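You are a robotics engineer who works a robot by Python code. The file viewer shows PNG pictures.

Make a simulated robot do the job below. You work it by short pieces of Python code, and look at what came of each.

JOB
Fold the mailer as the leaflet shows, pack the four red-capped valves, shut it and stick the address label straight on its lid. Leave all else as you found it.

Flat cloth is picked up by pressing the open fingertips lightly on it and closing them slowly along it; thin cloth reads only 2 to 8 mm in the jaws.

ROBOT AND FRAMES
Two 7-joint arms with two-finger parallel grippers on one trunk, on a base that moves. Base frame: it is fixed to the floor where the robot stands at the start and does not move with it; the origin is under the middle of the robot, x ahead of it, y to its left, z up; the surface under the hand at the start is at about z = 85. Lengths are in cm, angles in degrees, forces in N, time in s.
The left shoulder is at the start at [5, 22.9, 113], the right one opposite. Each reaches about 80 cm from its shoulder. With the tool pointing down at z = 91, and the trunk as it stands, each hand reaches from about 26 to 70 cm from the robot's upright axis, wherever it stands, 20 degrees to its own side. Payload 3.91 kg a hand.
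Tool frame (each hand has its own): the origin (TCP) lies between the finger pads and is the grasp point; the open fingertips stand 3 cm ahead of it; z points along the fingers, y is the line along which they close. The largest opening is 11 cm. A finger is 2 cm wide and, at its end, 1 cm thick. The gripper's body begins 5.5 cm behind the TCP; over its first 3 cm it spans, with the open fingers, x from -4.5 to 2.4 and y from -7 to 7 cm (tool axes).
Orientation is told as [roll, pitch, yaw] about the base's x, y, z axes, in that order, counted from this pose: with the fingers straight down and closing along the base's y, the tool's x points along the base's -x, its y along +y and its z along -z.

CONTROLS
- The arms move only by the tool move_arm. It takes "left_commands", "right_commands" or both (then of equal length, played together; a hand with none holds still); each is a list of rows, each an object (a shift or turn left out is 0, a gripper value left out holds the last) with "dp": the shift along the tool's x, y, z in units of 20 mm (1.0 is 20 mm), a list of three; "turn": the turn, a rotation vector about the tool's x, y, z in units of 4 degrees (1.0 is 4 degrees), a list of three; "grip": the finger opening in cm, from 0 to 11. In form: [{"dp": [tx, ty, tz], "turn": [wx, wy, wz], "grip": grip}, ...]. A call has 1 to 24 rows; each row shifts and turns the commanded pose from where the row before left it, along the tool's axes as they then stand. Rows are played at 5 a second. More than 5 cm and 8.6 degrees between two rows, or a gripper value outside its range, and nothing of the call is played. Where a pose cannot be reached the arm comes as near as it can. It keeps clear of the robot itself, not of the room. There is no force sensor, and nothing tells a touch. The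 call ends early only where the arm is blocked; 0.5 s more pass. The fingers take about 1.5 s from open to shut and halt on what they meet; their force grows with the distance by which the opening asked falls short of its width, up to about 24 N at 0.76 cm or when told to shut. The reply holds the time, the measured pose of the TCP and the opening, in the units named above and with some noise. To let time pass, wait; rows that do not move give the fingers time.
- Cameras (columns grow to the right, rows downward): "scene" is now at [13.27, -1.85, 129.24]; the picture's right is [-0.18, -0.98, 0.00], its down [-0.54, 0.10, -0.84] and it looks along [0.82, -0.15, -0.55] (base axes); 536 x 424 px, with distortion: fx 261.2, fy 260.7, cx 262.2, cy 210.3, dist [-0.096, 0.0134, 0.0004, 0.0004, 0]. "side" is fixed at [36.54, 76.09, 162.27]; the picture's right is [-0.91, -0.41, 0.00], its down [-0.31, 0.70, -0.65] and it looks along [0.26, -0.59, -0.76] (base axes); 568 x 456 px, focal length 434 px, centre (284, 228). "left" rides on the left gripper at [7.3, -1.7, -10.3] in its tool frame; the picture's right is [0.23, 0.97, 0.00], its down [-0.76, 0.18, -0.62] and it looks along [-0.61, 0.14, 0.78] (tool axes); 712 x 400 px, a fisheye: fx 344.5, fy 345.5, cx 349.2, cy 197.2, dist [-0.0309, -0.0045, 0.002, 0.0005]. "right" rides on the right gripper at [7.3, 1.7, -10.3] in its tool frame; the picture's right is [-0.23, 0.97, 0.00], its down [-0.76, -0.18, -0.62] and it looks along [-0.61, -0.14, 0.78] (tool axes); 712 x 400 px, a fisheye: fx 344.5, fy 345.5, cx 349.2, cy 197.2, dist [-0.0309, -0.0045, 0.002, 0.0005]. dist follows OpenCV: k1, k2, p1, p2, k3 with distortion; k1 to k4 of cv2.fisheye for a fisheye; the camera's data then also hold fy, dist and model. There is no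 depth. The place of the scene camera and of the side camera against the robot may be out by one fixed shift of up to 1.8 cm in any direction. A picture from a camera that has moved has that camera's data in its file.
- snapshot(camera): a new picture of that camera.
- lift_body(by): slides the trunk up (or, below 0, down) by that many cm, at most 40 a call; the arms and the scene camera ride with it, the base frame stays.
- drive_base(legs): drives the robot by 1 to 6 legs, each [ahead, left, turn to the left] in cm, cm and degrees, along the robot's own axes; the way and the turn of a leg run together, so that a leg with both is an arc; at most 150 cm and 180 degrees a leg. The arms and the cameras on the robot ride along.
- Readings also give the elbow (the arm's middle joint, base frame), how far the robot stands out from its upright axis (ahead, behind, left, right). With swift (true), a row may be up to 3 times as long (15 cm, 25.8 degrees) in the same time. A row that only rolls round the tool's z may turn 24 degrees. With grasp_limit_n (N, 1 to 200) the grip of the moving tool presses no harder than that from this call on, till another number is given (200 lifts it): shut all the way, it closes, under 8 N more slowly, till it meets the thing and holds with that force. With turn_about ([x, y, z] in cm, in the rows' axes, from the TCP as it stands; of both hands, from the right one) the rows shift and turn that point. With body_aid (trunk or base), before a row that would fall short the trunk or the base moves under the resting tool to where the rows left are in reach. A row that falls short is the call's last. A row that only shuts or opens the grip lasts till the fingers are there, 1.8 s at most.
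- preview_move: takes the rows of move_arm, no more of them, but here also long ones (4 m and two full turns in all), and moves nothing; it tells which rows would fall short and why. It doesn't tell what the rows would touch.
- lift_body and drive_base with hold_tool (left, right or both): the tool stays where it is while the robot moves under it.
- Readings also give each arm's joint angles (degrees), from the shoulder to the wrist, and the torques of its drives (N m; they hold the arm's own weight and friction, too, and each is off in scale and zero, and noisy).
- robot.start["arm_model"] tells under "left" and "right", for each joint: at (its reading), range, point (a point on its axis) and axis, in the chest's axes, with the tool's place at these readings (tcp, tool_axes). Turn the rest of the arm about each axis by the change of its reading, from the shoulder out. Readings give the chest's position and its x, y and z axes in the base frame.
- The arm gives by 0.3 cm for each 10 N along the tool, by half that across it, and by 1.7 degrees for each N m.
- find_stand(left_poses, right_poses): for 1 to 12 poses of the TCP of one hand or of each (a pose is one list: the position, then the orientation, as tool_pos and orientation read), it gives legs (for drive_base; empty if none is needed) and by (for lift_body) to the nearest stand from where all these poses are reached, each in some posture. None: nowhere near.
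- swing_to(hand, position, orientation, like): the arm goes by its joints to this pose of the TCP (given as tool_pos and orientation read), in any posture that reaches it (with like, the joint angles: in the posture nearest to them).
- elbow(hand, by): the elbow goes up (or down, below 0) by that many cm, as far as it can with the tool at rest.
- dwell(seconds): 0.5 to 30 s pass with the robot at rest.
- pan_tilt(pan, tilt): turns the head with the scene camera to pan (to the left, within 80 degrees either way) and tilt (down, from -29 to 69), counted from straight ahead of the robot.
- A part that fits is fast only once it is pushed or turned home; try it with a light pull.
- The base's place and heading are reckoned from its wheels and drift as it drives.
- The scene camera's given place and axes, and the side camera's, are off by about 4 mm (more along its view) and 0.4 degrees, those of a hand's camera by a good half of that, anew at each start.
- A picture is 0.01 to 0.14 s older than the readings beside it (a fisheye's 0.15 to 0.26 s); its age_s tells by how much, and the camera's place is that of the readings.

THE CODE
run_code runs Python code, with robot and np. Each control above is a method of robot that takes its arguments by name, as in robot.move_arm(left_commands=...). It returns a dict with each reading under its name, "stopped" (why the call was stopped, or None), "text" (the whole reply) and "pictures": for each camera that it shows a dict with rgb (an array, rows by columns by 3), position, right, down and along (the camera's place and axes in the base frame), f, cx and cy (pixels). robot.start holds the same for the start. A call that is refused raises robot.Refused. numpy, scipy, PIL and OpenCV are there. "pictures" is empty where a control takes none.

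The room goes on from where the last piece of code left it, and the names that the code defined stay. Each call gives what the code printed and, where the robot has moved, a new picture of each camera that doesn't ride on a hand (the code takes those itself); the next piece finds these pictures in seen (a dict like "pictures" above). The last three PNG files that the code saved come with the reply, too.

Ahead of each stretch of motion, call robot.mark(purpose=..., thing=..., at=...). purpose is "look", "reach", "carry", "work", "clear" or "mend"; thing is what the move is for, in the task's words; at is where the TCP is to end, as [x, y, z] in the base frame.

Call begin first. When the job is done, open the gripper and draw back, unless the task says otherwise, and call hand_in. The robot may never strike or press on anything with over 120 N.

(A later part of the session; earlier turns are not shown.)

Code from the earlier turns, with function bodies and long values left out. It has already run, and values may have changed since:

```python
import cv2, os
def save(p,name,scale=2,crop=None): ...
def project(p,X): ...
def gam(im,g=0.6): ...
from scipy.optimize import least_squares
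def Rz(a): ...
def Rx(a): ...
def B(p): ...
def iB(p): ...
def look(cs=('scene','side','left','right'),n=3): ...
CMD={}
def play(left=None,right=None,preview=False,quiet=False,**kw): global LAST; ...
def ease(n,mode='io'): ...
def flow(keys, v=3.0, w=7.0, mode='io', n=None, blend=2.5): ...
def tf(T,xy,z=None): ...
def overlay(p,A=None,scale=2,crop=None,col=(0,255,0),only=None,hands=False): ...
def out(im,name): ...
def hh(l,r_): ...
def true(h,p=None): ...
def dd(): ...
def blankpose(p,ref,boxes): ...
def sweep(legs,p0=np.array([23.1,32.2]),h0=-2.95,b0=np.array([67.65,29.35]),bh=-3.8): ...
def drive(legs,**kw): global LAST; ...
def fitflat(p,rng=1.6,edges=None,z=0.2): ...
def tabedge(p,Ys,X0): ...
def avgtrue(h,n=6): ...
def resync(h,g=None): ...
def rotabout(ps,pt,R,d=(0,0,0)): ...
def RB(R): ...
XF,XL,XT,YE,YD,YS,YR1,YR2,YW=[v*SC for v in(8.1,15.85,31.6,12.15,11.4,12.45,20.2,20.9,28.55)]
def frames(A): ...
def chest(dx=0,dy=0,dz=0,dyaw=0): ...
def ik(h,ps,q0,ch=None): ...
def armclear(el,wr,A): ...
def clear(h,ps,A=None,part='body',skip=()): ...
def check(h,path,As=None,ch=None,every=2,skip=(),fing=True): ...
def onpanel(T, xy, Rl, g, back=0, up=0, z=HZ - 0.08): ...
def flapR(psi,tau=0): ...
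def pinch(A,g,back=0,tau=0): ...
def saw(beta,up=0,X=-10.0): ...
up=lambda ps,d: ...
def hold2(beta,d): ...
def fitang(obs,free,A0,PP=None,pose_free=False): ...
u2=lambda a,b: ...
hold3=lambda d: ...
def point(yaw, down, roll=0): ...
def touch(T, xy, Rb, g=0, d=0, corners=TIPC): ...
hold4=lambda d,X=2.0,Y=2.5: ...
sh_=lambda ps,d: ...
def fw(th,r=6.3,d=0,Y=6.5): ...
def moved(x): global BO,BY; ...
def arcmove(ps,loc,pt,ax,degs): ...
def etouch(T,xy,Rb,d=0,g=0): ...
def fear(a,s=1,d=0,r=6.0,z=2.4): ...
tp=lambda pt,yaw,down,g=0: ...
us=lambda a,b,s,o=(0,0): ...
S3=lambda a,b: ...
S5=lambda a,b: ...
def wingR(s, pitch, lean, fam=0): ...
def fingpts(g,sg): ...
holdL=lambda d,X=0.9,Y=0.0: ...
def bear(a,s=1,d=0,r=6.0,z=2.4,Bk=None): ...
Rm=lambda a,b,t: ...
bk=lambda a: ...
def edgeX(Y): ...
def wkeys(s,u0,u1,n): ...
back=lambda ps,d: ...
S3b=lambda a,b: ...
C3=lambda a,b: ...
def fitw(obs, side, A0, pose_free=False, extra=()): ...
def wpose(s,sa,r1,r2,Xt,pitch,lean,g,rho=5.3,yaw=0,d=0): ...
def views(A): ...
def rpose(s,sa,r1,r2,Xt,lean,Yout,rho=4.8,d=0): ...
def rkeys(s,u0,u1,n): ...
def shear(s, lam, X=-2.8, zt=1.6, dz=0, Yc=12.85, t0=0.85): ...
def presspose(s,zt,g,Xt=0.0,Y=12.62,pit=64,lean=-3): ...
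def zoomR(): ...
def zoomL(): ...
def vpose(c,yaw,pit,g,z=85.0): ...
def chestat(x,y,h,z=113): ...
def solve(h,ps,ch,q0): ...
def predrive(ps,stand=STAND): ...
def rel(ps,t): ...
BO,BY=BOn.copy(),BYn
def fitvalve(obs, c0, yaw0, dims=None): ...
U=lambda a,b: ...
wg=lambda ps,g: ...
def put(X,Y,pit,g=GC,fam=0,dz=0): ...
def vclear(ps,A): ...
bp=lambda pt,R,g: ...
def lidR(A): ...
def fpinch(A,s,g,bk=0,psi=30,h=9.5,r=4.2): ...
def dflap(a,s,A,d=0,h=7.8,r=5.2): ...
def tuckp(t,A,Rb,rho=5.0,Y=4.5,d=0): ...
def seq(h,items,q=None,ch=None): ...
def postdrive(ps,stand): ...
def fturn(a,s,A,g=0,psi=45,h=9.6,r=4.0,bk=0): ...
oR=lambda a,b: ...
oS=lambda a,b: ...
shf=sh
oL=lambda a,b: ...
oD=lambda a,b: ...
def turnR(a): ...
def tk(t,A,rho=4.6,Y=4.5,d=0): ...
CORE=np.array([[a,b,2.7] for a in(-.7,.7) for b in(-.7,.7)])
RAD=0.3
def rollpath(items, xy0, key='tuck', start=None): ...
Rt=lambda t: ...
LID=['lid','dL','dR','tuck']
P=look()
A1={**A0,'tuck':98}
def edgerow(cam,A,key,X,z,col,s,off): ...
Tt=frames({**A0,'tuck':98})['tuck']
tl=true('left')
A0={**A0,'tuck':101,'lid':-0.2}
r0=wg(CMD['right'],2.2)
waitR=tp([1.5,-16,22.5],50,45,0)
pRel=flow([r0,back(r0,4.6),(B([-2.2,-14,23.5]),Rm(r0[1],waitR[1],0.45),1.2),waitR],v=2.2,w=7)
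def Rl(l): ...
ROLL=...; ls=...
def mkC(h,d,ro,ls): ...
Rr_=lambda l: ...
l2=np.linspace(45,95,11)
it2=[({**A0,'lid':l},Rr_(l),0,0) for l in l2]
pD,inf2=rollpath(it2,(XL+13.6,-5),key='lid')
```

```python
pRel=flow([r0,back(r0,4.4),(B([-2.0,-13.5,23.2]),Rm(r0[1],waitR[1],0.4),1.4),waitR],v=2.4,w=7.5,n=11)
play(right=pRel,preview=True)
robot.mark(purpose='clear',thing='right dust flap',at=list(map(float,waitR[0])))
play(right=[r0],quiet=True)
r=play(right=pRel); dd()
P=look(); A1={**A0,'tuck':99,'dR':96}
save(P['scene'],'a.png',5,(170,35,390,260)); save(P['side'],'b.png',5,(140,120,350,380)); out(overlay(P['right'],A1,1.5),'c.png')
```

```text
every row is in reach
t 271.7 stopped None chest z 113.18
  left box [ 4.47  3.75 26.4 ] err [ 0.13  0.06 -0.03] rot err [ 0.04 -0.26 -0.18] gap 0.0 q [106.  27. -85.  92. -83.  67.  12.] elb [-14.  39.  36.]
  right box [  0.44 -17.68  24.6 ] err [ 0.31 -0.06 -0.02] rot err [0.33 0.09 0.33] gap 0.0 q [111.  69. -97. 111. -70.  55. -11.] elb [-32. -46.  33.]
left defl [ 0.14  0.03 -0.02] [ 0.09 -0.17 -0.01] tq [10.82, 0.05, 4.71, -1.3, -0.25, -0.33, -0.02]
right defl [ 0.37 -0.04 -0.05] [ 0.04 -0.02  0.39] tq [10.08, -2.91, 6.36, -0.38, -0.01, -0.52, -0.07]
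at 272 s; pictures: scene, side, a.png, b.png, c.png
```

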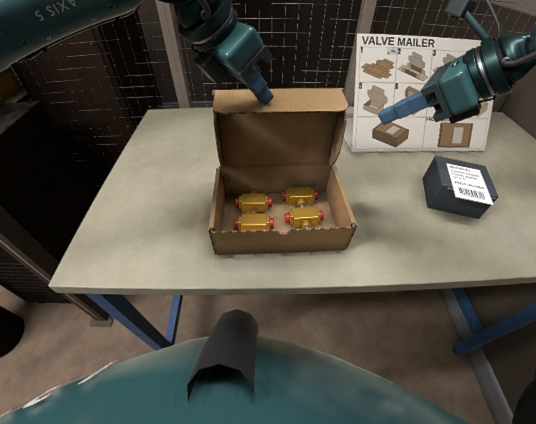

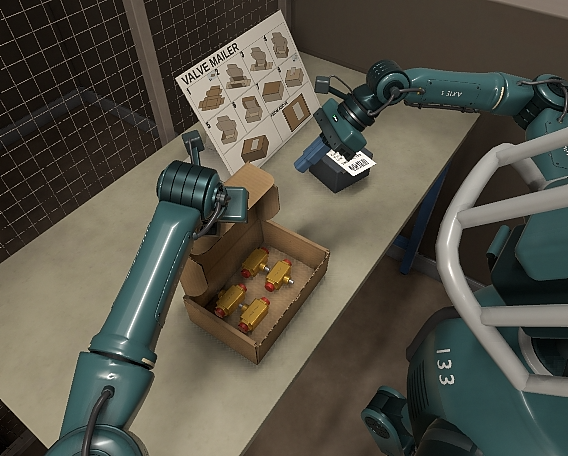

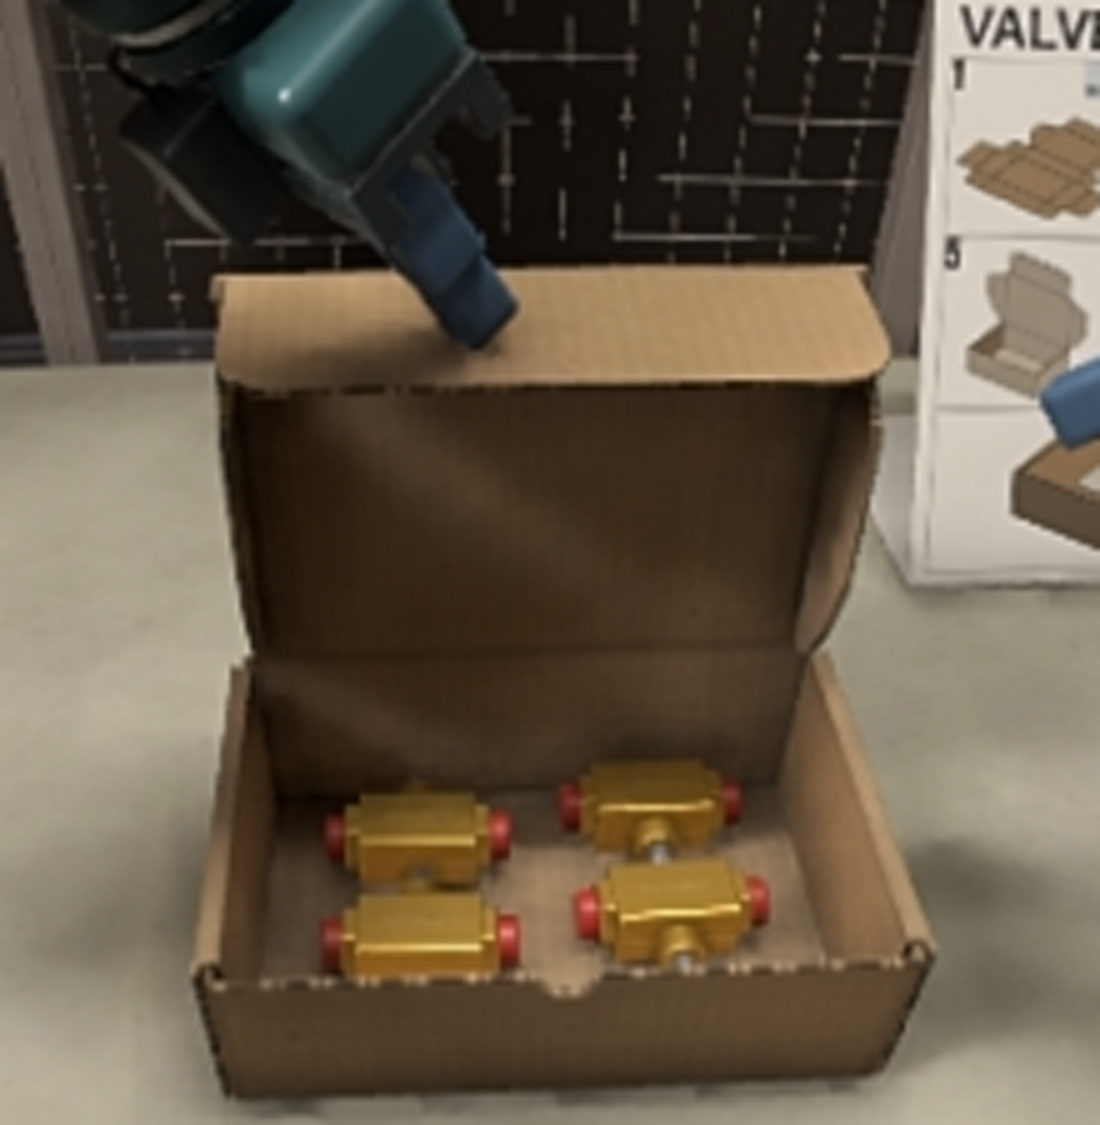

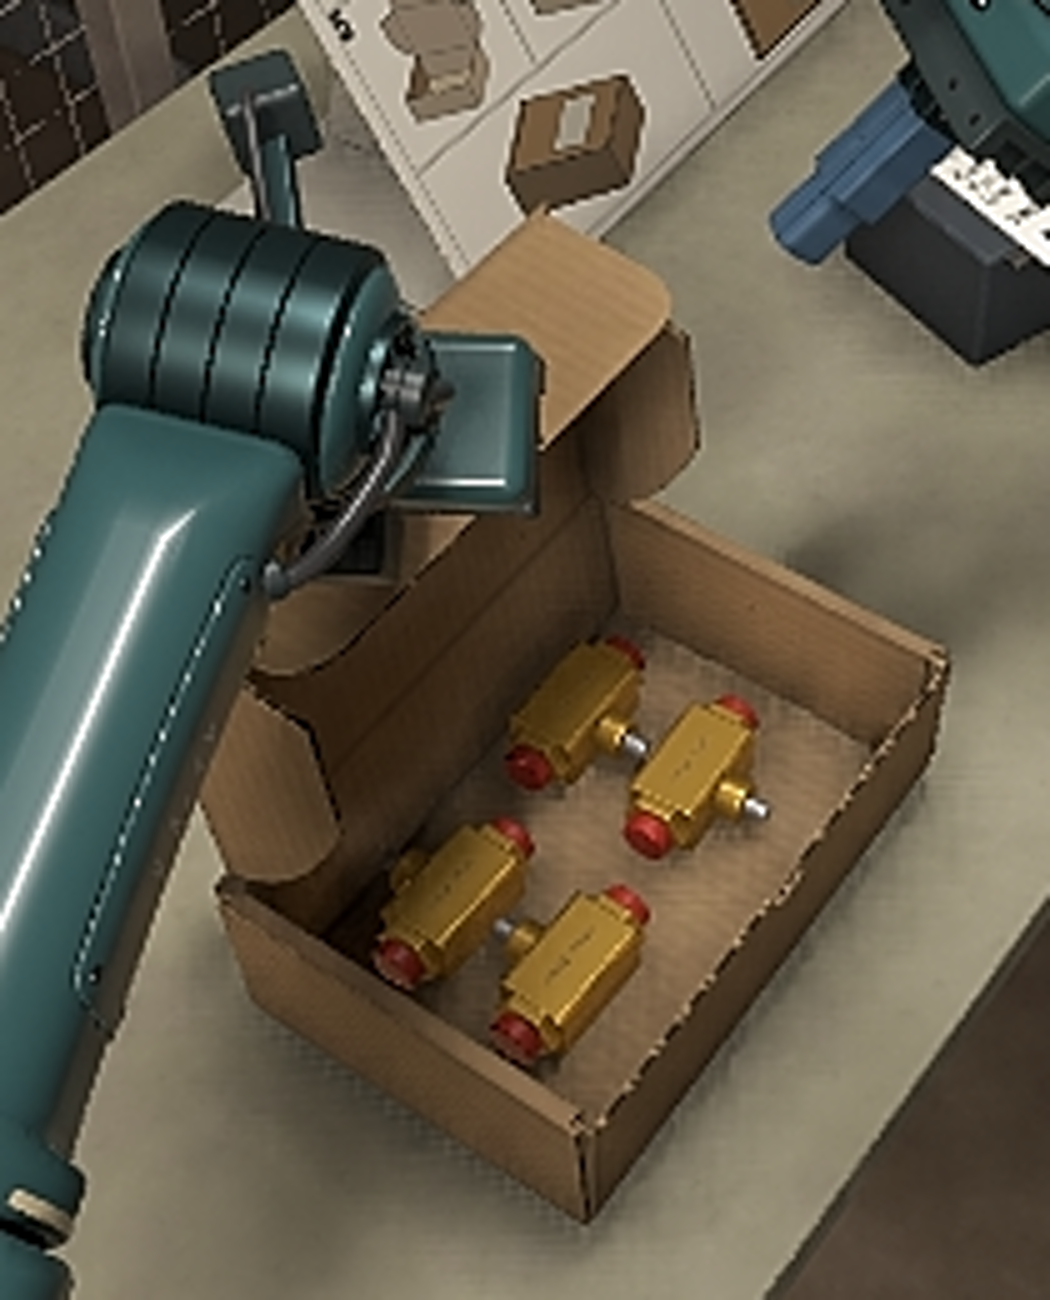

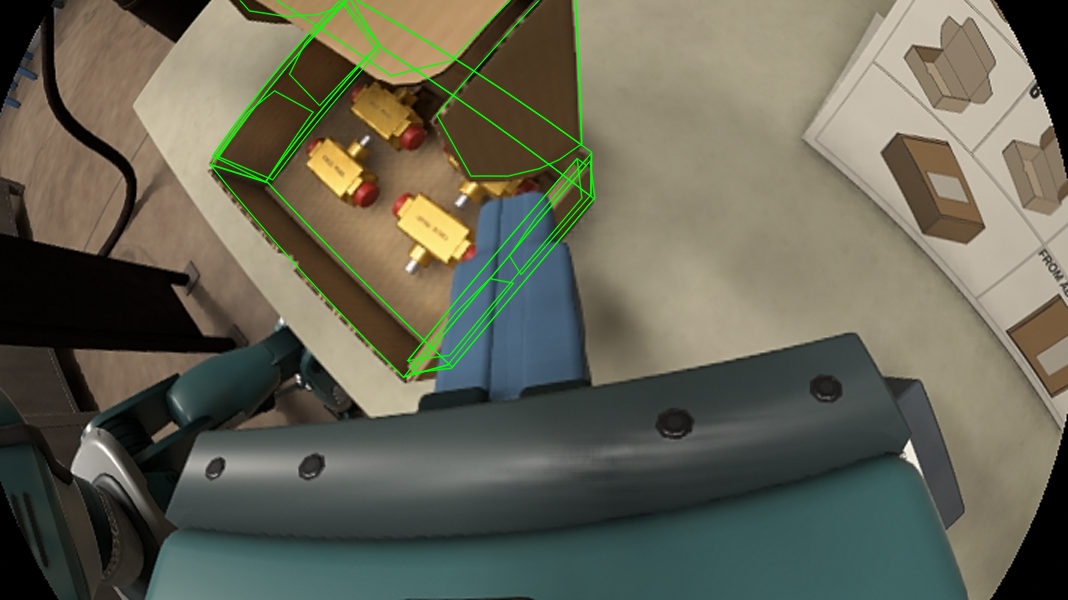

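```python
HL=(-46,39,38)
def lidtouch(l,gap=0,h=13.4,Y=-5.5):
    return shf(rollpath([({**A0,'lid':l},Rr_(l),0,-gap)],(XL+h,Y),key='lid',start=0)[0][0],[-0.3,0,0])
ls=-0.2+(64.2)*ease(19,'io')
pC,info,items=mkC(*HL,ls)
pD=[]
for l in ls:
    s=np.clip((l-20)/(54-20),0,1); s=s*s*(3-2*s)
    t_=lidtouch(max(l,44),np.interp(l,[44,62],[1.6,0]))
    pD.append((waitR[0]*(1-s)+t_[0]*s,Rm(waitR[1],t_[1],s),0))
As=[i[0] for i in items]
check('right',pD,As,every=1); print([float(hh(a,b)) for a,b in zip(pC,pD)])
play(left=pC,right=pD,preview=True)
```

```text
0 [  0.1 -17.6  24.6] body tuck 12.2 tab 25.3 | fing dR 4.7 tab 21.8 | arm 21.7 q [112.  69. -97. 112. -70.  55. -11.] e0.0 el [-32. -46.  33.]
1 [  0.1 -17.6  24.6] body tuck 12.1 tab 25.3 | fing dR 4.7 tab 21.8 | arm 21.5 q [112.  69. -97. 112. -70.  55. -11.] e0.0 el [-32. -46.  33.]
2 [  0.1 -17.6  24.6] body tuck 11.9 tab 25.3 | fing tuck 4.4 tab 21.8 | arm 21.4 q [112.  69. -97. 112. -70.  55. -11.] e0.0 el [-32. -46.  33.]
3 [  0.1 -17.6  24.6] body tuck 11.7 tab 25.3 | fing tuck 4.2 tab 21.8 | arm 21.2 q [112.  69. -97. 112. -70.  55. -11.] e0.0 el [-32. -46.  33.]
4 [  0.1 -17.6  24.6] body tuck 11.6 tab 25.3 | fing tuck 4.3 tab 21.8 | arm 21.2 q [112.  69. -97. 112. -70.  55. -11.] e0.0 el [-32. -46.  33.]
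5 [  0.1 -17.6  24.6] body tuck 11.6 tab 25.3 | fing tuck 4.3 tab 21.8 | arm 21.2 q [112.  69. -97. 112. -70.  55. -11.] e0.0 el [-32. -46.  33.]
6 [  0.1 -17.6  24.6] body tuck 11.6 tab 25.3 | fing tuck 4.1 tab 21.8 | arm 21.1 q [111.  69. -97. 112. -70.  55. -10.] e0.0 el [-32. -46.  33.]
7 [  0.2 -16.8  24.4] body lid 10.8 tab 25.1 | fing tuck 3.0 tab 21.6 | arm 20.2 q [111.  68. -97. 112. -71.  54. -10.] e0.0 el [-32. -46.  33.]
8 [  0.4 -15.5  24.1] body lid 9.6 tab 24.8 | fing lid 1.3 tab 21.3 | arm 18.9 q [111.  66. -97. 112. -72.  53.  -8.] e0.0 el [-31. -45.  33.]
9 [  0.6 -13.7  23.7] body lid 8.2 tab 24.4 | fing lid 0.2 tab 20.9 | arm 17.4 q [110.  64. -98. 113. -73.  52.  -6.] e0.0 el [-29. -45.  33.]
10 [  0.8 -11.8  23.2] body lid 6.7 tab 23.9 | fing lid 0.3 tab 20.4 | arm 16.0 q [110.  61. -98. 113. -75.  50.  -4.] e0.0 el [-28. -44.  34.]
11 [  1.  -10.   22.8] body lid 5.3 tab 23.5 | fing lid 1.2 tab 19.9 | arm 14.8 q [110.  58. -99. 113. -76.  49.  -2.] e0.0 el [-27. -43.  34.]
12 [ 0.6 -8.4 22. ] body lid 4.2 tab 22.7 | fing lid 1.4 tab 19.2 | arm 14.0 q [109.  56. -99. 114. -78.  47.   1.] e0.0 el [-26. -43.  34.]
13 [-0.3 -7.4 20.9] body lid 3.5 tab 21.7 | fing lid 0.9 tab 18.1 | arm 13.3 q [ 109.   56. -101.  116.  -81.   46.    4.] e0.0 el [-26. -42.  34.]
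14 [-1.3 -7.  19.9] body lid 3.3 tab 20.7 | fing lid 0.5 tab 17.0 | arm 13.2 q [ 109.   56. -102.  119.  -84.   45.    8.] e0.0 el [-26. -43.  34.]
15 [-2.1 -7.  19. ] body lid 3.3 tab 19.9 | fing lid 0.3 tab 16.1 | arm 13.2 q [ 109.   57. -103.  121.  -87.   44.   10.] e0.0 el [-26. -43.  34.]
16 [-2.6 -7.  18.3] body lid 3.3 tab 19.2 | fing lid 0.1 tab 15.4 | arm 13.2 q [ 108.   57. -103.  122.  -89.   44.   12.] e0.0 el [-26. -43.  34.]
17 [-2.9 -7.  17.9] body lid 3.4 tab 18.8 | fing lid 0.1 tab 15.0 | arm 13.2 q [ 108.   58. -104.  123.  -90.   44.   13.] e0.0 el [-26. -43.  33.]
18 [-3.1 -7.  17.6] body lid 3.4 tab 18.6 | fing lid 0.1 tab 14.8 | arm 13.2 q [ 108.   58. -104.  123.  -90.   44.   13.] e0.0 el [-26. -43.  33.]
[16.2, 16.1, 16.0, 15.9, 15.8, 15.9, 15.9, 15.4, 14.4, 13.2, 12.1, 11.0, 10.0, 8.9, 8.4, 8.2, 8.1, 8.1, 8.1]
every row is in reach
at 272 s; pictures: scene, side
```

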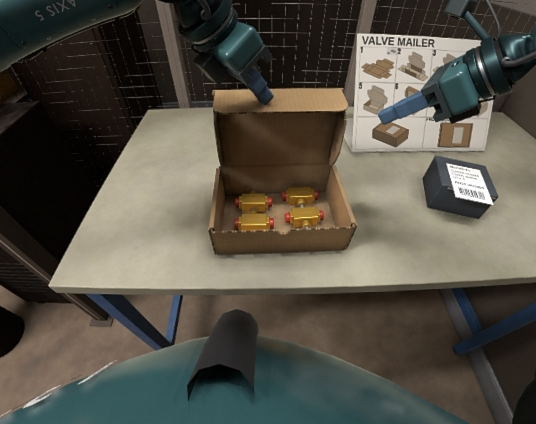

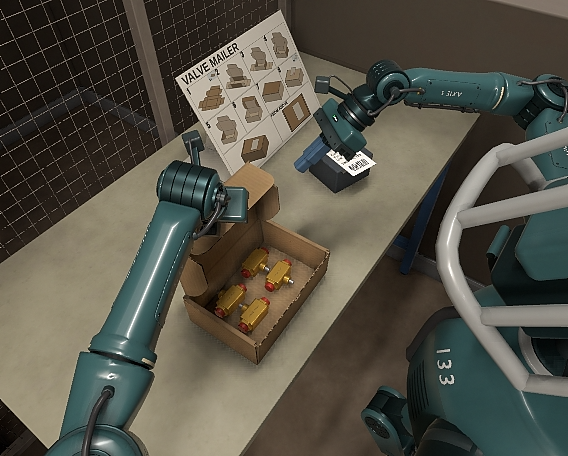

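```python
pD=[]
for l in ls:
    s=np.clip((l-31)/(61-31),0,1); s=s*s*(3-2*s)
    t_=lidtouch(max(l,46),np.interp(l,[46,63],[1.8,0]))
    pD.append((waitR[0]*(1-s)+t_[0]*s,Rm(waitR[1],t_[1],s),0))
print([clear('right',a,b,'fing') for a,b in zip(pD,As)][8:]); print(ls.round(1))
robot.mark(purpose='work',thing='mailer lid (shut it)',at=list(map(float,pC[-1][0])))
r=play(left=pC[:10],right=pD[:10]); dd()
P=look(); A1={**A0,'tuck':99,'lid':ls[9]}
out(overlay(P['scene'],A1,5,(170,60,390,260),only=LID),'a.png'); out(overlay(P['side'],A1,5,(140,140,350,380),only=LID),'b.png'); save(P['right'],'c.png',1.5)
```

```text
['lid 3.5 tab 21.8', 'lid 3.3 tab 21.7', 'lid 2.6 tab 21.4', 'dR 1.7 tab 21.0', 'lid 2.2 tab 20.4', 'lid 1.9 tab 19.2', 'lid 1.2 tab 17.8', 'lid 0.5 tab 16.4', 'lid 0.2 tab 15.5', 'lid 0.1 tab 15.0', 'lid 0.1 tab 14.8']
[ 0.9  2.8  5.6  9.2 13.3 17.5 21.6 25.7 29.8 34.  38.1 42.2 46.3 50.5 54.6 58.2 61.  62.9 64. ]
t 274.1 stopped None chest z 113.17
  left box [-4.37  3.88 21.68] err [-0.04  0.04  0.08] rot err [-0.25 -0.15 -0.02] gap 0.0 q [ 104.   36.  -90.  121. -103.   57.   33.] elb [-15.  44.  35.]
  right box [  0.32 -17.56  24.54] err [ 0.16 -0.22 -0.01] rot err [0.21 0.1  0.03] gap 0.0 q [111.  69. -97. 111. -70.  55. -11.] elb [-32. -46.  33.]
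left defl [-0.02  0.05 -0.03] [-0.27 -0.05  0.01] tq [9.25, 0.51, 4.38, -1.18, -0.1, -0.16, -0.07]
right defl [ 0.18 -0.12  0.05] [0.1  0.09 0.06] tq [9.81, -3.31, 5.99, -0.61, -0.02, -0.67, -0.1]
at 274 s; pictures: scene, side, a.png, b.png, c.png
```

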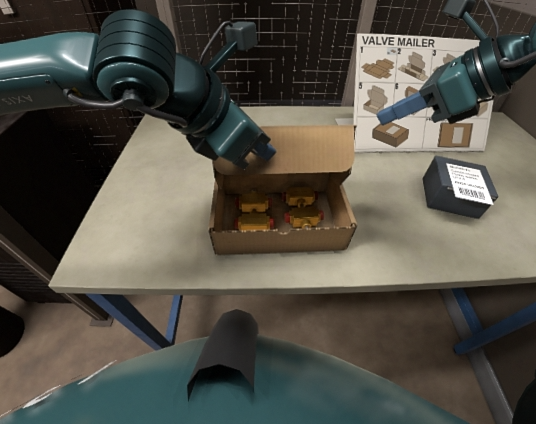

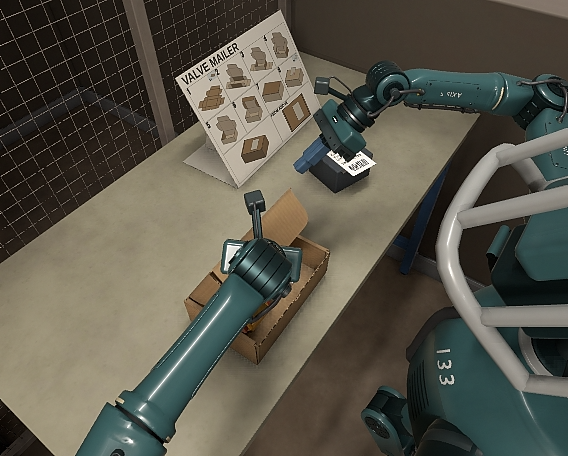

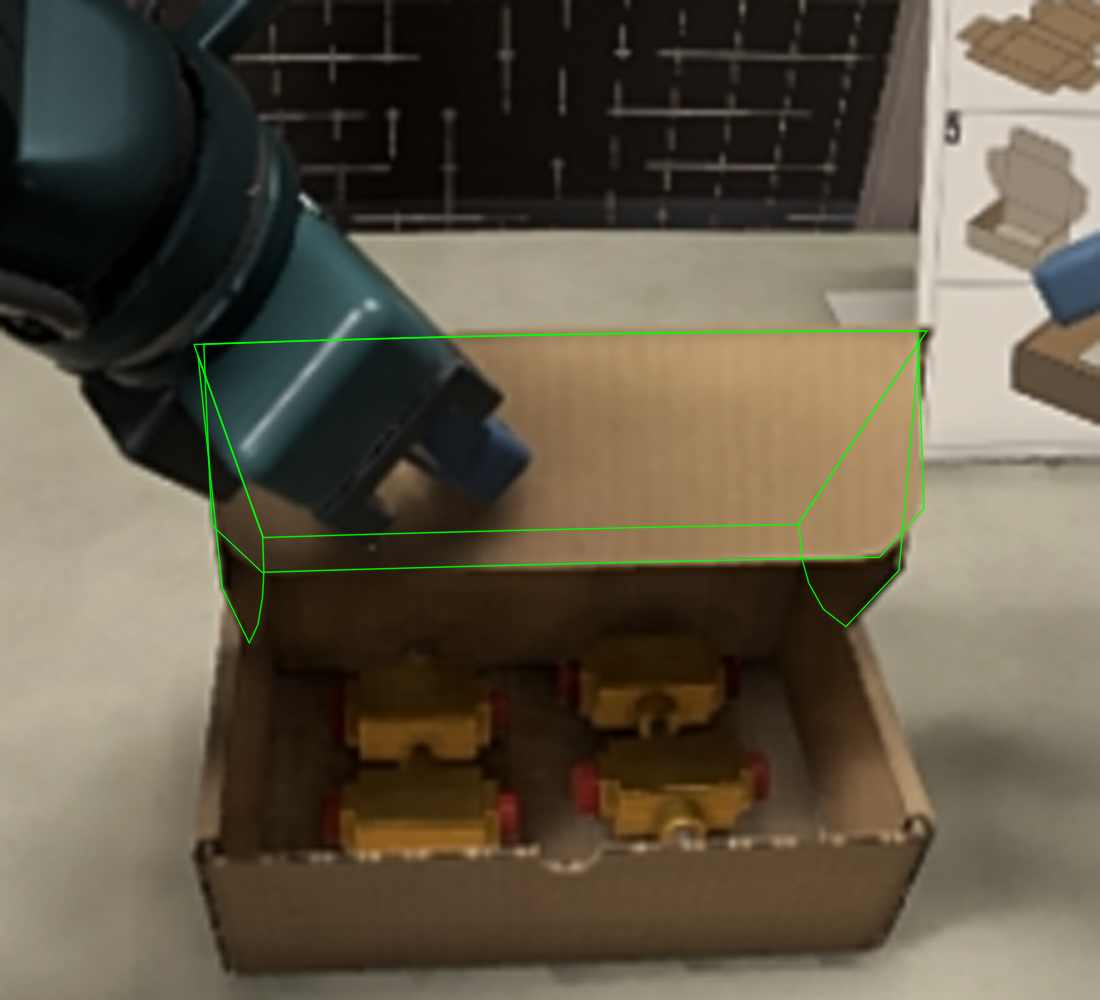

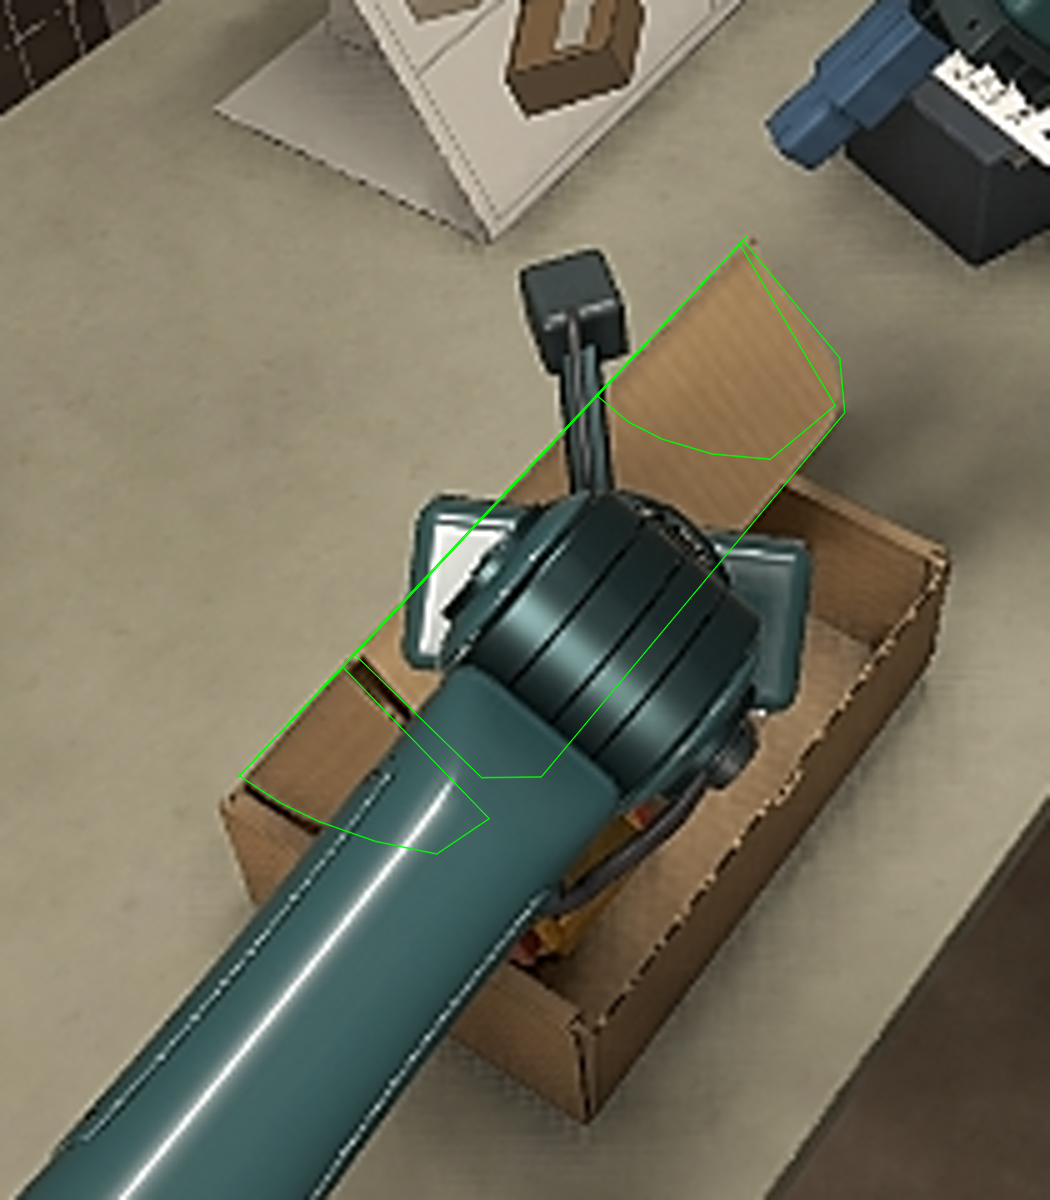

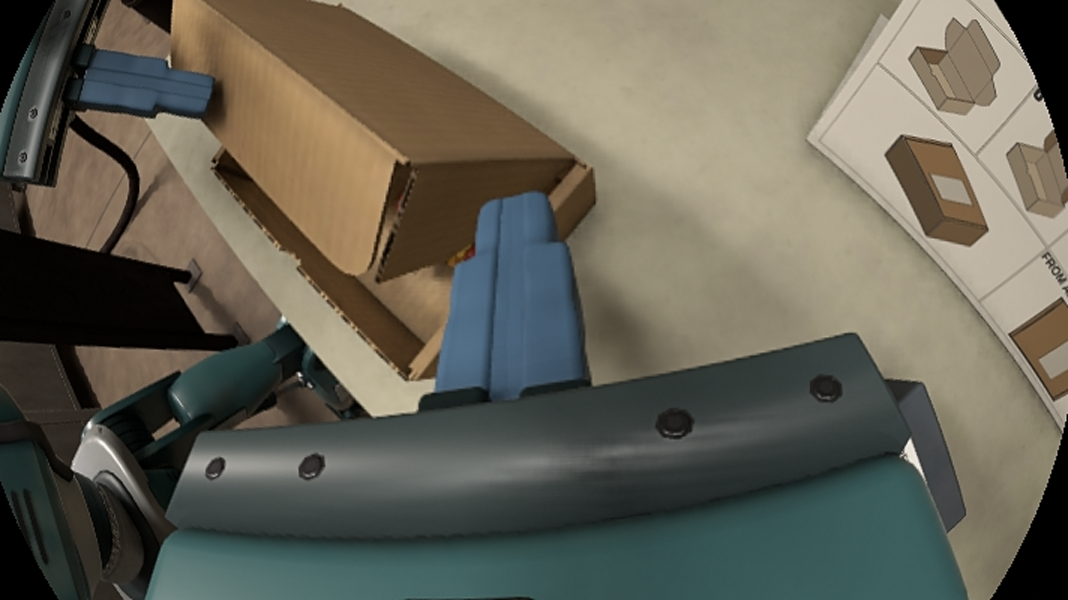

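```python
r=play(left=pC[10:],right=pD[10:]); dd()
P=look(); A1={**A0,'tuck':99,'lid':ls[-1]}
out(overlay(P['left'],A1,1.5,only=LID+['F']),'a.png'); out(overlay(P['scene'],A1,5,(170,100,390,270),only=LID+['F']),'b.png'); out(overlay(P['right'],A1,1.5,only=LID+['F']),'c.png')
```

```text
t 276.4 stopped None chest z 113.44
  left box [-8.87  3.93 13.77] err [-0.03 -0.03 -0.08] rot err [ 0.15  0.31 -0.34] gap 0.0 q [  95.   36.  -99.  135. -136.   58.   39.] elb [-15.  44.  30.]
  right box [-2.87 -6.91 17.82] err [0.18 0.08 0.17] rot err [0.3  0.23 0.09] gap 0.0 q [ 109.   57. -105.  123.  -89.   43.   13.] elb [-26. -43.  34.]
left defl [-0.13  0.05 -0.07] [-0.06  0.27 -0.08] tq [8.75, 0.4, 4.59, -1.76, -0.64, 0.06, -0.03]
right defl [ 0.23 -0.19  0.16] [0.03 0.17 0.05] tq [10.23, -2.1, 5.8, -0.74, -0.19, -0.64, -0.2]
at 276 s; pictures: scene, side, a.png, b.png, c.png
```

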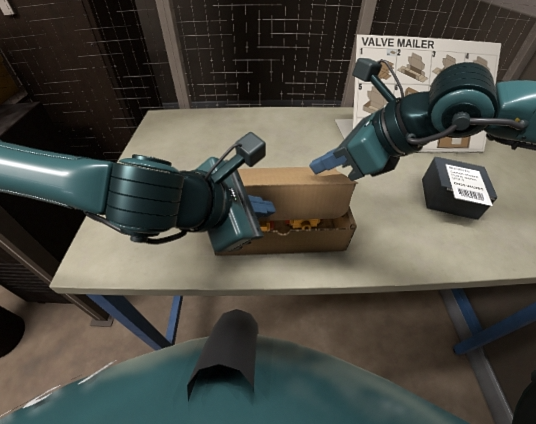

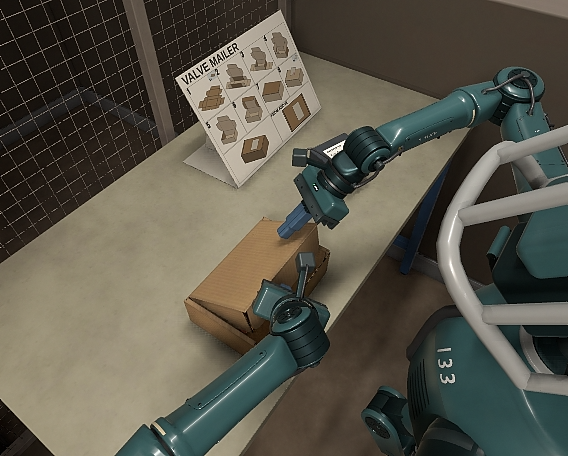

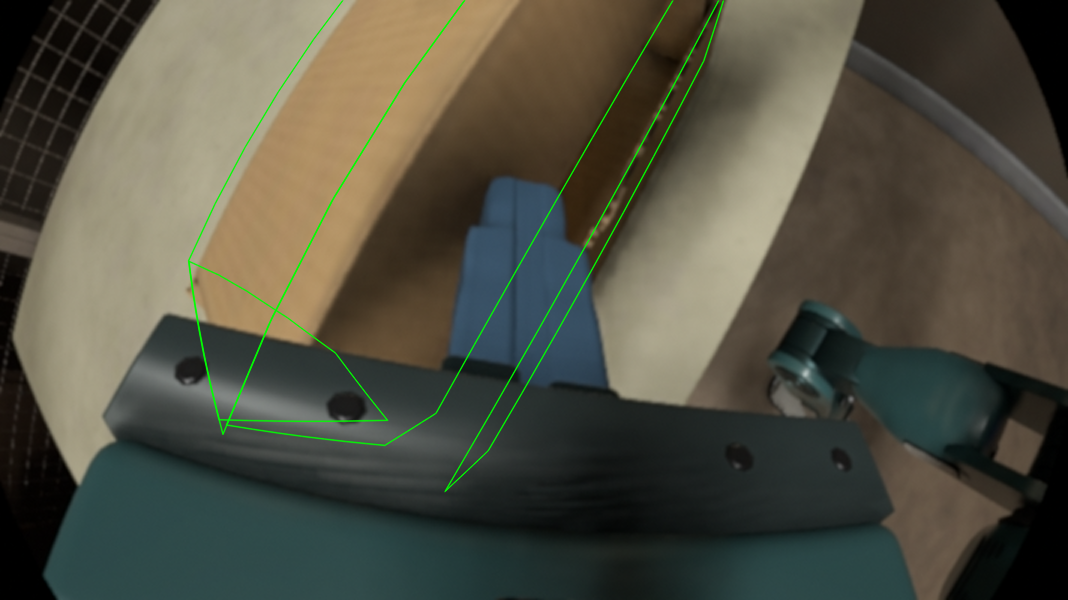

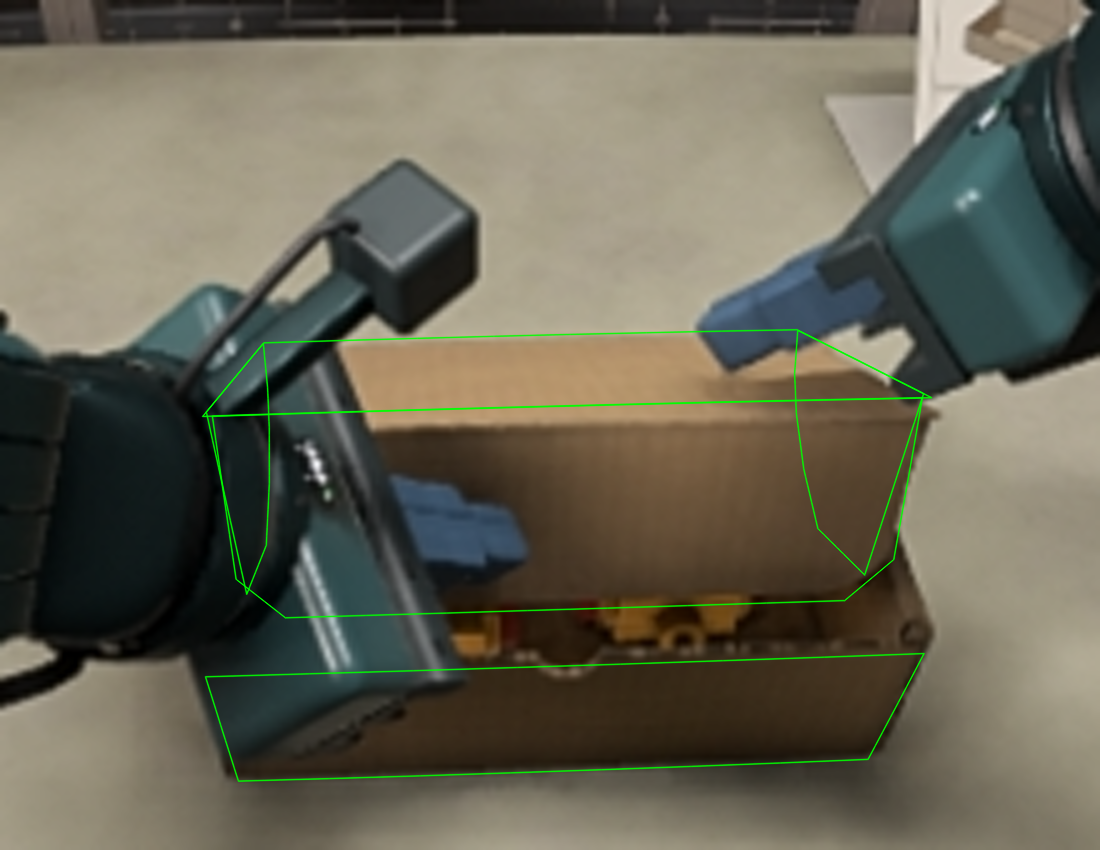

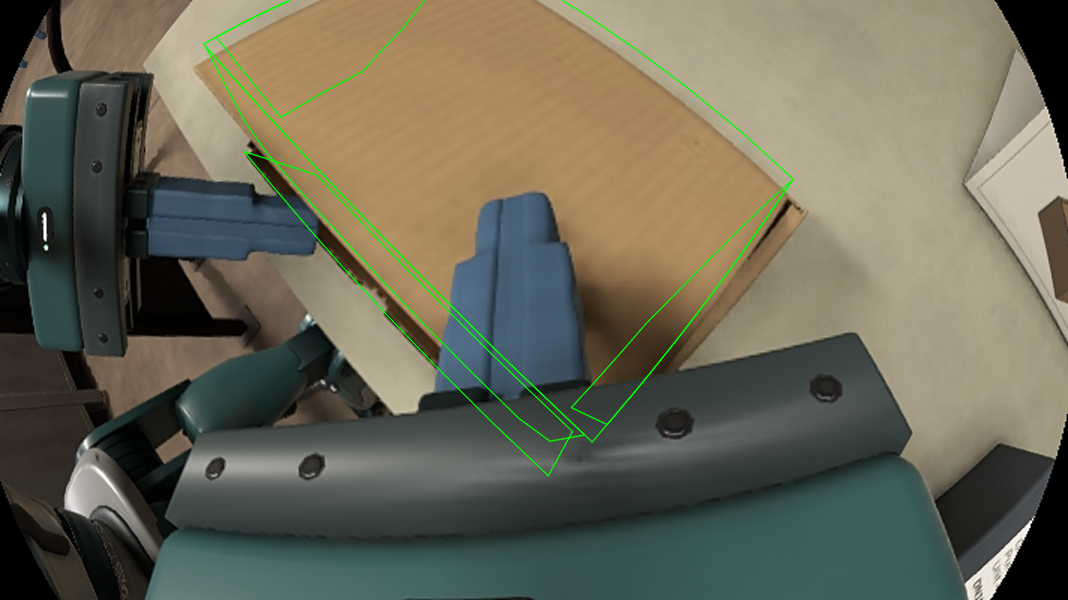

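```python
out(gam(cv2.resize(P['scene']['rgb'][150:260,240:370],None,fx=8,fy=8,interpolation=cv2.INTER_CUBIC)),'a.png')
save(P['side'],'b.png',6,(170,190,350,380))
out(gam(cv2.resize(P['left']['rgb'][0:260,110:500],None,fx=3,fy=3,interpolation=cv2.INTER_CUBIC)),'c.png')
```

```text
at 276 s; pictures: a.png, b.png, c.png
```

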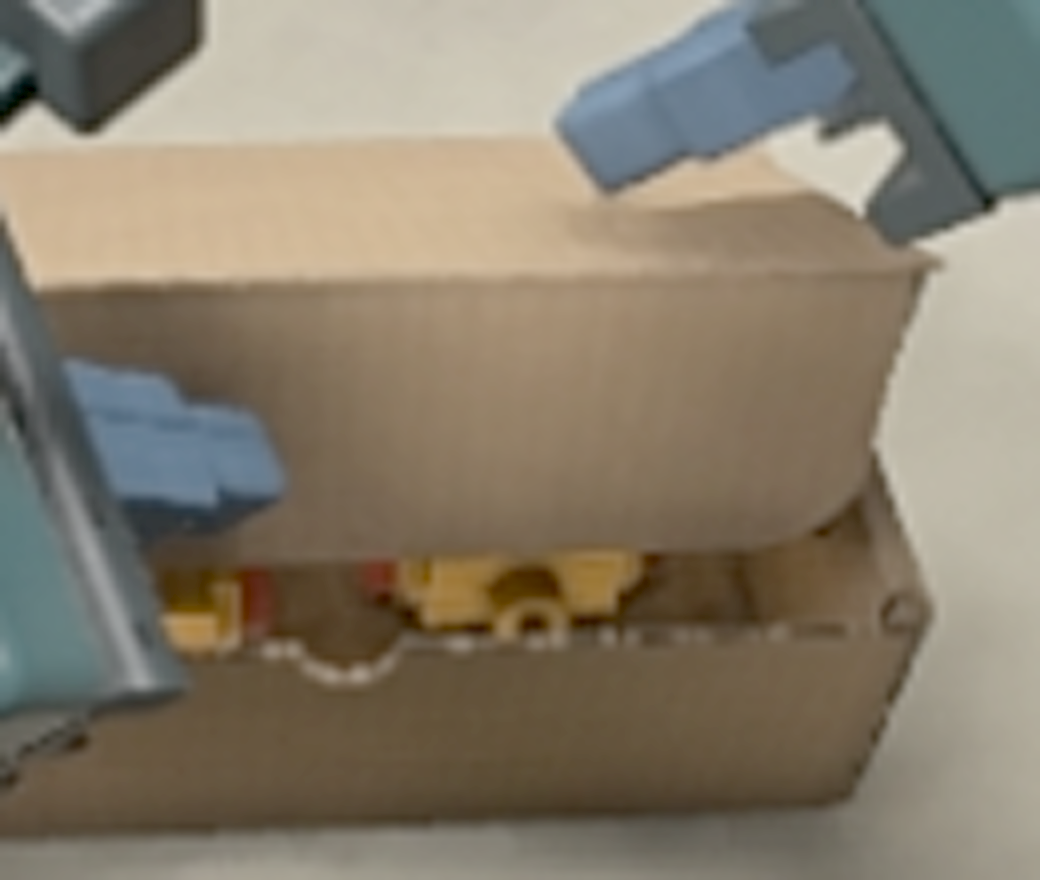

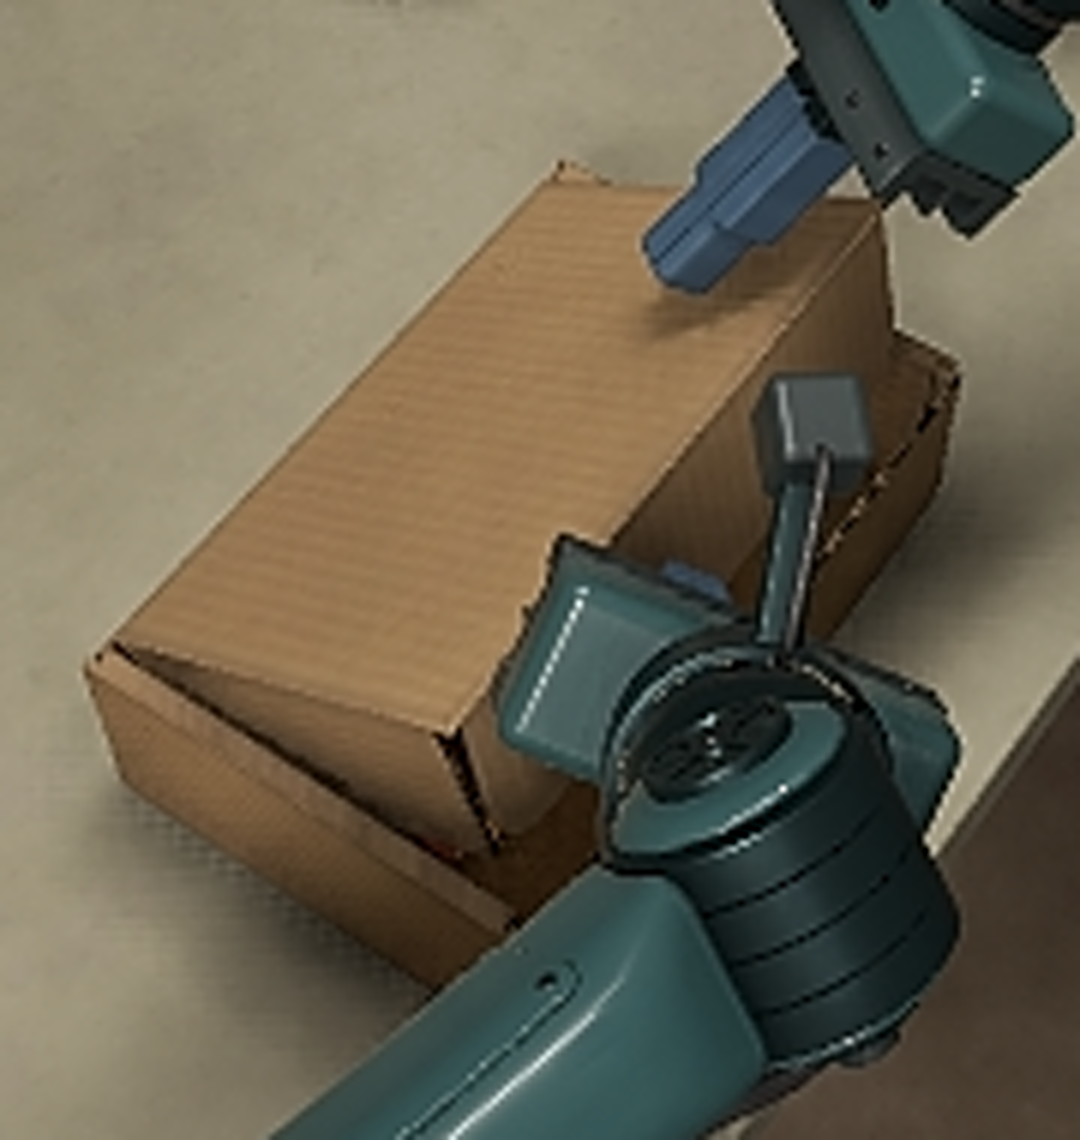

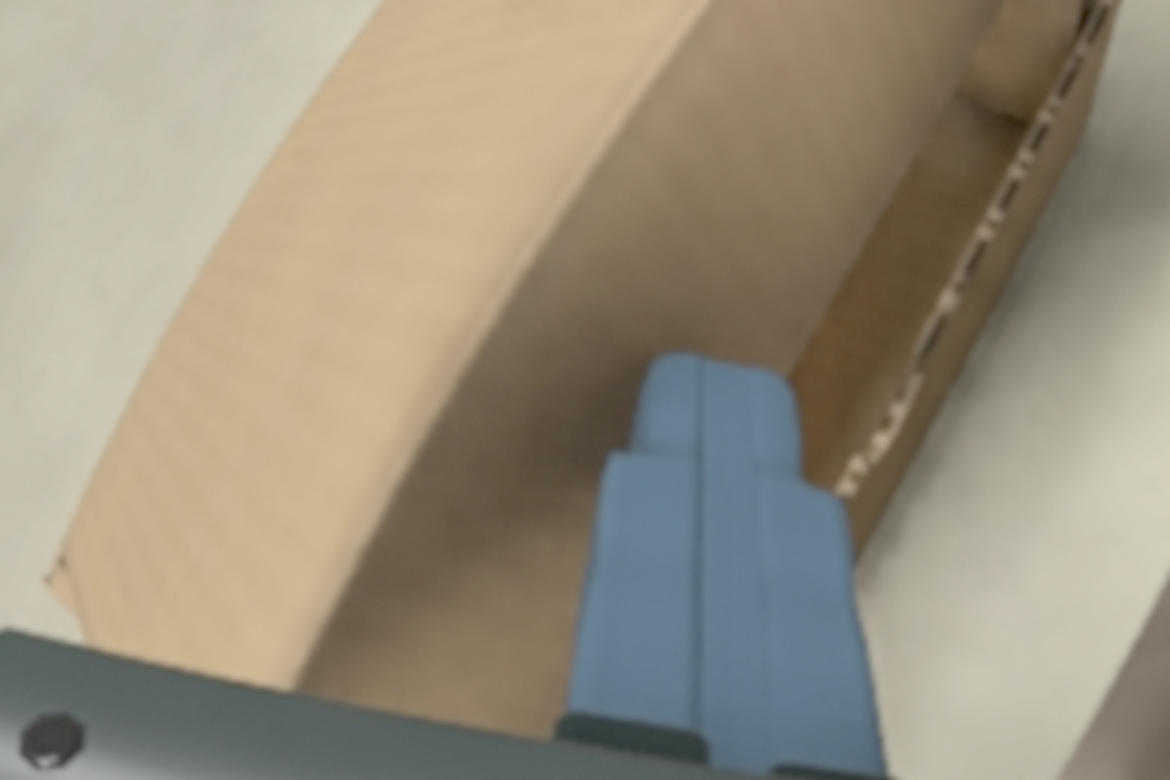

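```python
def fit2(pts,edges,free,A_,pose_free=False):
    # pts: (cam,key,xyz,uv); edges: (cam,key,xyz0,xyz1,uv) point on an edge
    def f(x):
        A={**A_,**dict(zip(free,x))}; T=frames(A); o=[]
        mv=lambda Q,c:(Q@Rz(x[-1]).T+[x[-3],x[-2],0] if pose_free else Q)+([0.3,0,0] if c in('scene','side') else [0,0,0])
        for c,k,xy,uv in pts: o+=list(project(P[c],B(mv(tf(T[k],[xy]),c)[0]))-np.array(uv))
        for c,k,a,b,uv in edges:
            U_=project(P[c],B(mv(tf(T[k],np.linspace(a,b,60)),c))); i=np.argmin(np.linalg.norm(U_-uv,axis=1)); i=min(i,58); d=U_[i+1]-U_[i]; d/=np.linalg.norm(d)
            o.append(d[0]*(uv[1]-U_[i,1])-d[1]*(uv[0]-U_[i,0]))
        return np.array(o)
    s_=least_squares(f,[A_[k] for k in free]+([0,0,0] if pose_free else []),loss='soft_l1',diff_step=None)
    print({k:round(float(v),2) for k,v in zip(free+['dx','dy','dyaw'],s_.x)},s_.fun.round(1)); return {**A_,**dict(zip(free,map(float,s_.x)))},s_.x
s8=lambda a,b:np.array(us(a,b,8,(240,150))); d6=lambda a,b:np.array(us(a,b,6,(170,190))); l3=lambda a,b:np.array(us(a,b,3,(110,0))); r15=lambda a,b:np.array(us(a,b,1.5))
pts=[('scene','lid',(XT,-11.52,.1),s8(940,264)),('side','lid',(XL,11.52,.1),d6(116,641)),('side','lid',(XT,11.52,.1),d6(452,731)),('side','lid',(XT,-11.52,.1),d6(880,203)),('right','lid',(XL,-11.52,.1),r15(789,200)),('right','lid',(XT,11.52,.1),r15(194,68)),('left','lid',(XL,11.52,.1),l3(62,556)),('scene','sR',(-8.29,-12.45,0.05),s8(850,797)),('side','sL',(8.29,12.45,0.05),d6(121,777))]
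tipE=((XT+7.28,-9.5,.05),(XT+7.28,9.5,.05)); topF=((-15.97,-12.2,.2),(-15.97,12.2,.2))
edges=[('scene','tuck',*tipE,s8(500,552)),('left','tuck',*tipE,l3(850,272)),('left','tuck',*tipE,l3(960,85)),('left','F',*topF,l3(985,235)),('scene','F',*topF,s8(470,642)),('left','lid',(XT,-11,.1),(XT,11,.1),l3(500,305))]
A2,x=fit2(pts,edges,['Bk','lid','tuck','F'],{**A1,'Bk':90,'lid':60,'tuck':105},pose_free=True)
A2,_=fit2(pts,edges,['Bk','lid','tuck','F'],{**A1,'Bk':90,'lid':60,'tuck':105})
Tt=frames(A2)['tuck']; tl=true('left'); print([ (np.linalg.inv(Tt)@np.r_[iB(tl[0]+tl[1]@c),1])[:3].round(2)-[XT,0,0] for c in CORE])
Tl=frames(A2)['lid']; tr=true('right'); print([ (np.linalg.inv(Tl)@np.r_[iB(tr[0]+tr[1]@c),1])[:3].round(2)-[XL,0,0] for c in CORE])
print('tip',tf(Tt,[[XT+7.28,0,.05]]),'wall',tf(frames(A2)['F'],[[-15.97,0,.35]]))
```

```text
{'Bk': 95.07, 'lid': 56.22, 'tuck': 110.98, 'F': 81.42, 'dx': 0.38, 'dy': -0.13, 'dyaw': 0.08} [ 0.4  1.5  1.  -0.8  1.7 -0.   2.2 -0.7 -2.7 -5.2 -0.4 -0.5  0.1 -8.4 -0.6 -0.1  0.1  0.3  2.4 -0.  -0.2 -0.2  1.3 -0.1]
{'Bk': 92.65, 'lid': 58.56, 'tuck': 111.31, 'F': 84.2} [-0.2  1.6  0.7 -0.3  1.3  0.5  2.  -0.3 -4.3 -5.8 -1.5 -1.3 -0.5 -6.9 -0.8  1.6  1.   1.6  2.3 -0.1 -0.2 -0.2  1.2 -0. ]
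[array([ 3.98,  3.27, -0.19]), array([ 4.66,  2.81, -1.32]), array([ 3.08,  2.21, -0.29]), array([ 3.76,  1.74, -1.42])]
[array([12.67, -5.69, -1.21]), array([11.69, -6.53, -1.75]), array([12.59, -4.87, -2.34]), array([11.61, -5.71, -2.88])]
tip [[-7.22  0.    8.5 ]] wall [[-8.83  0.    7.96]]
at 276 s; pictures: none, as the robot has not moved
```

```python
A0={**A2,'Bk':92.0}; A0['lid']=151.2-92
cl=CMD['left']; Rb0=Rz(-BY)@cl[1]
Tt=frames(A0)['tuck']; q=np.linalg.inv(Tt)@np.r_[iB(cl[0]+cl[1]@CORE[0]),1]; print(q[:3]-[XT,0,0])
Ls=np.array([151.2,152.2,153.8,155.6,157.4,159.0,160.2])
items=[({**A0,'lid':L-92,'tuck':np.interp(L,[151.2,160],[A0['tuck'],106])},Rb0@Rx(0),0,q[2]-0.05+RAD) for L in Ls]
Rend=point(-46,39,38+4)
items=[(it[0],Rm(Rb0,Rend,(L-151.2)/9),0,it[3]) for it,L in zip(items,Ls)]
pC,info=rollpath(items,q[:2],start=0); print(info, (pC[0][0]-cl[0]).round(2))
for ps,it in zip(pC,items): print(iB(ps[0]).round(1),clear('left',ps,it[0],'fing',skip=('tuck','lid')),clear('left',ps,it[0],'body'),tf(frames(it[0])['tuck'],[[XT+7.28,0,.05]]).round(1))
def lidt(L,gap=0,h=13.2,Y=-5.6):
    Rb=point(52,np.interp(L,[150,180],[47,50]))
    return shf(rollpath([({**A0,'lid':L-A0['Bk']},Rb,0,-gap)],(XL+h,Y),key='lid',start=0)[0][0],[-0.22,0.1,-0.15])
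print(iB(lidt(151.2,0.9)[0]),iB(CMD['right'][0]))
```

```text
[ 3.9   3.23 -0.14]
[(0, 3.9, 3.23), (0, 3.9, 3.23), (0, 3.9, 3.23), (0, 3.9, 3.23), (0, 3.9, 3.23), (0, 3.9, 3.23), (0, 3.9, 3.23)] [0. 0. 0.]
[-8.8  4.  13.8] F 3.0 tab 10.8 lid 1.5 tab 12.4 [[-7.1  0.   8.5]]
[-9.   4.  13.6] F 2.7 tab 10.6 lid 1.5 tab 12.1 [[-7.2  0.   8.3]]
[-9.2  4.  13.1] F 2.2 tab 10.1 lid 1.5 tab 11.5 [[-7.3  0.   7.8]]
[-9.4  4.  12.6] F 1.7 tab 9.6 lid 1.5 tab 10.9 [[-7.5  0.   7.4]]
[-9.6  4.  12.1] F 1.2 tab 9.1 lid 1.6 tab 10.2 [[-7.6  0.   6.9]]
[-9.7  4.  11.6] F 0.7 tab 8.7 lid 1.6 tab 9.7 [[-7.7  0.   6.5]]
[-9.8  4.  11.3] F 0.4 tab 8.3 lid 1.6 tab 9.2 [[-7.7  0.   6.2]]
[-3.48 -6.97 17.88] [-3.05 -6.99 17.65]
at 276 s; pictures: none, as the robot has not moved
```

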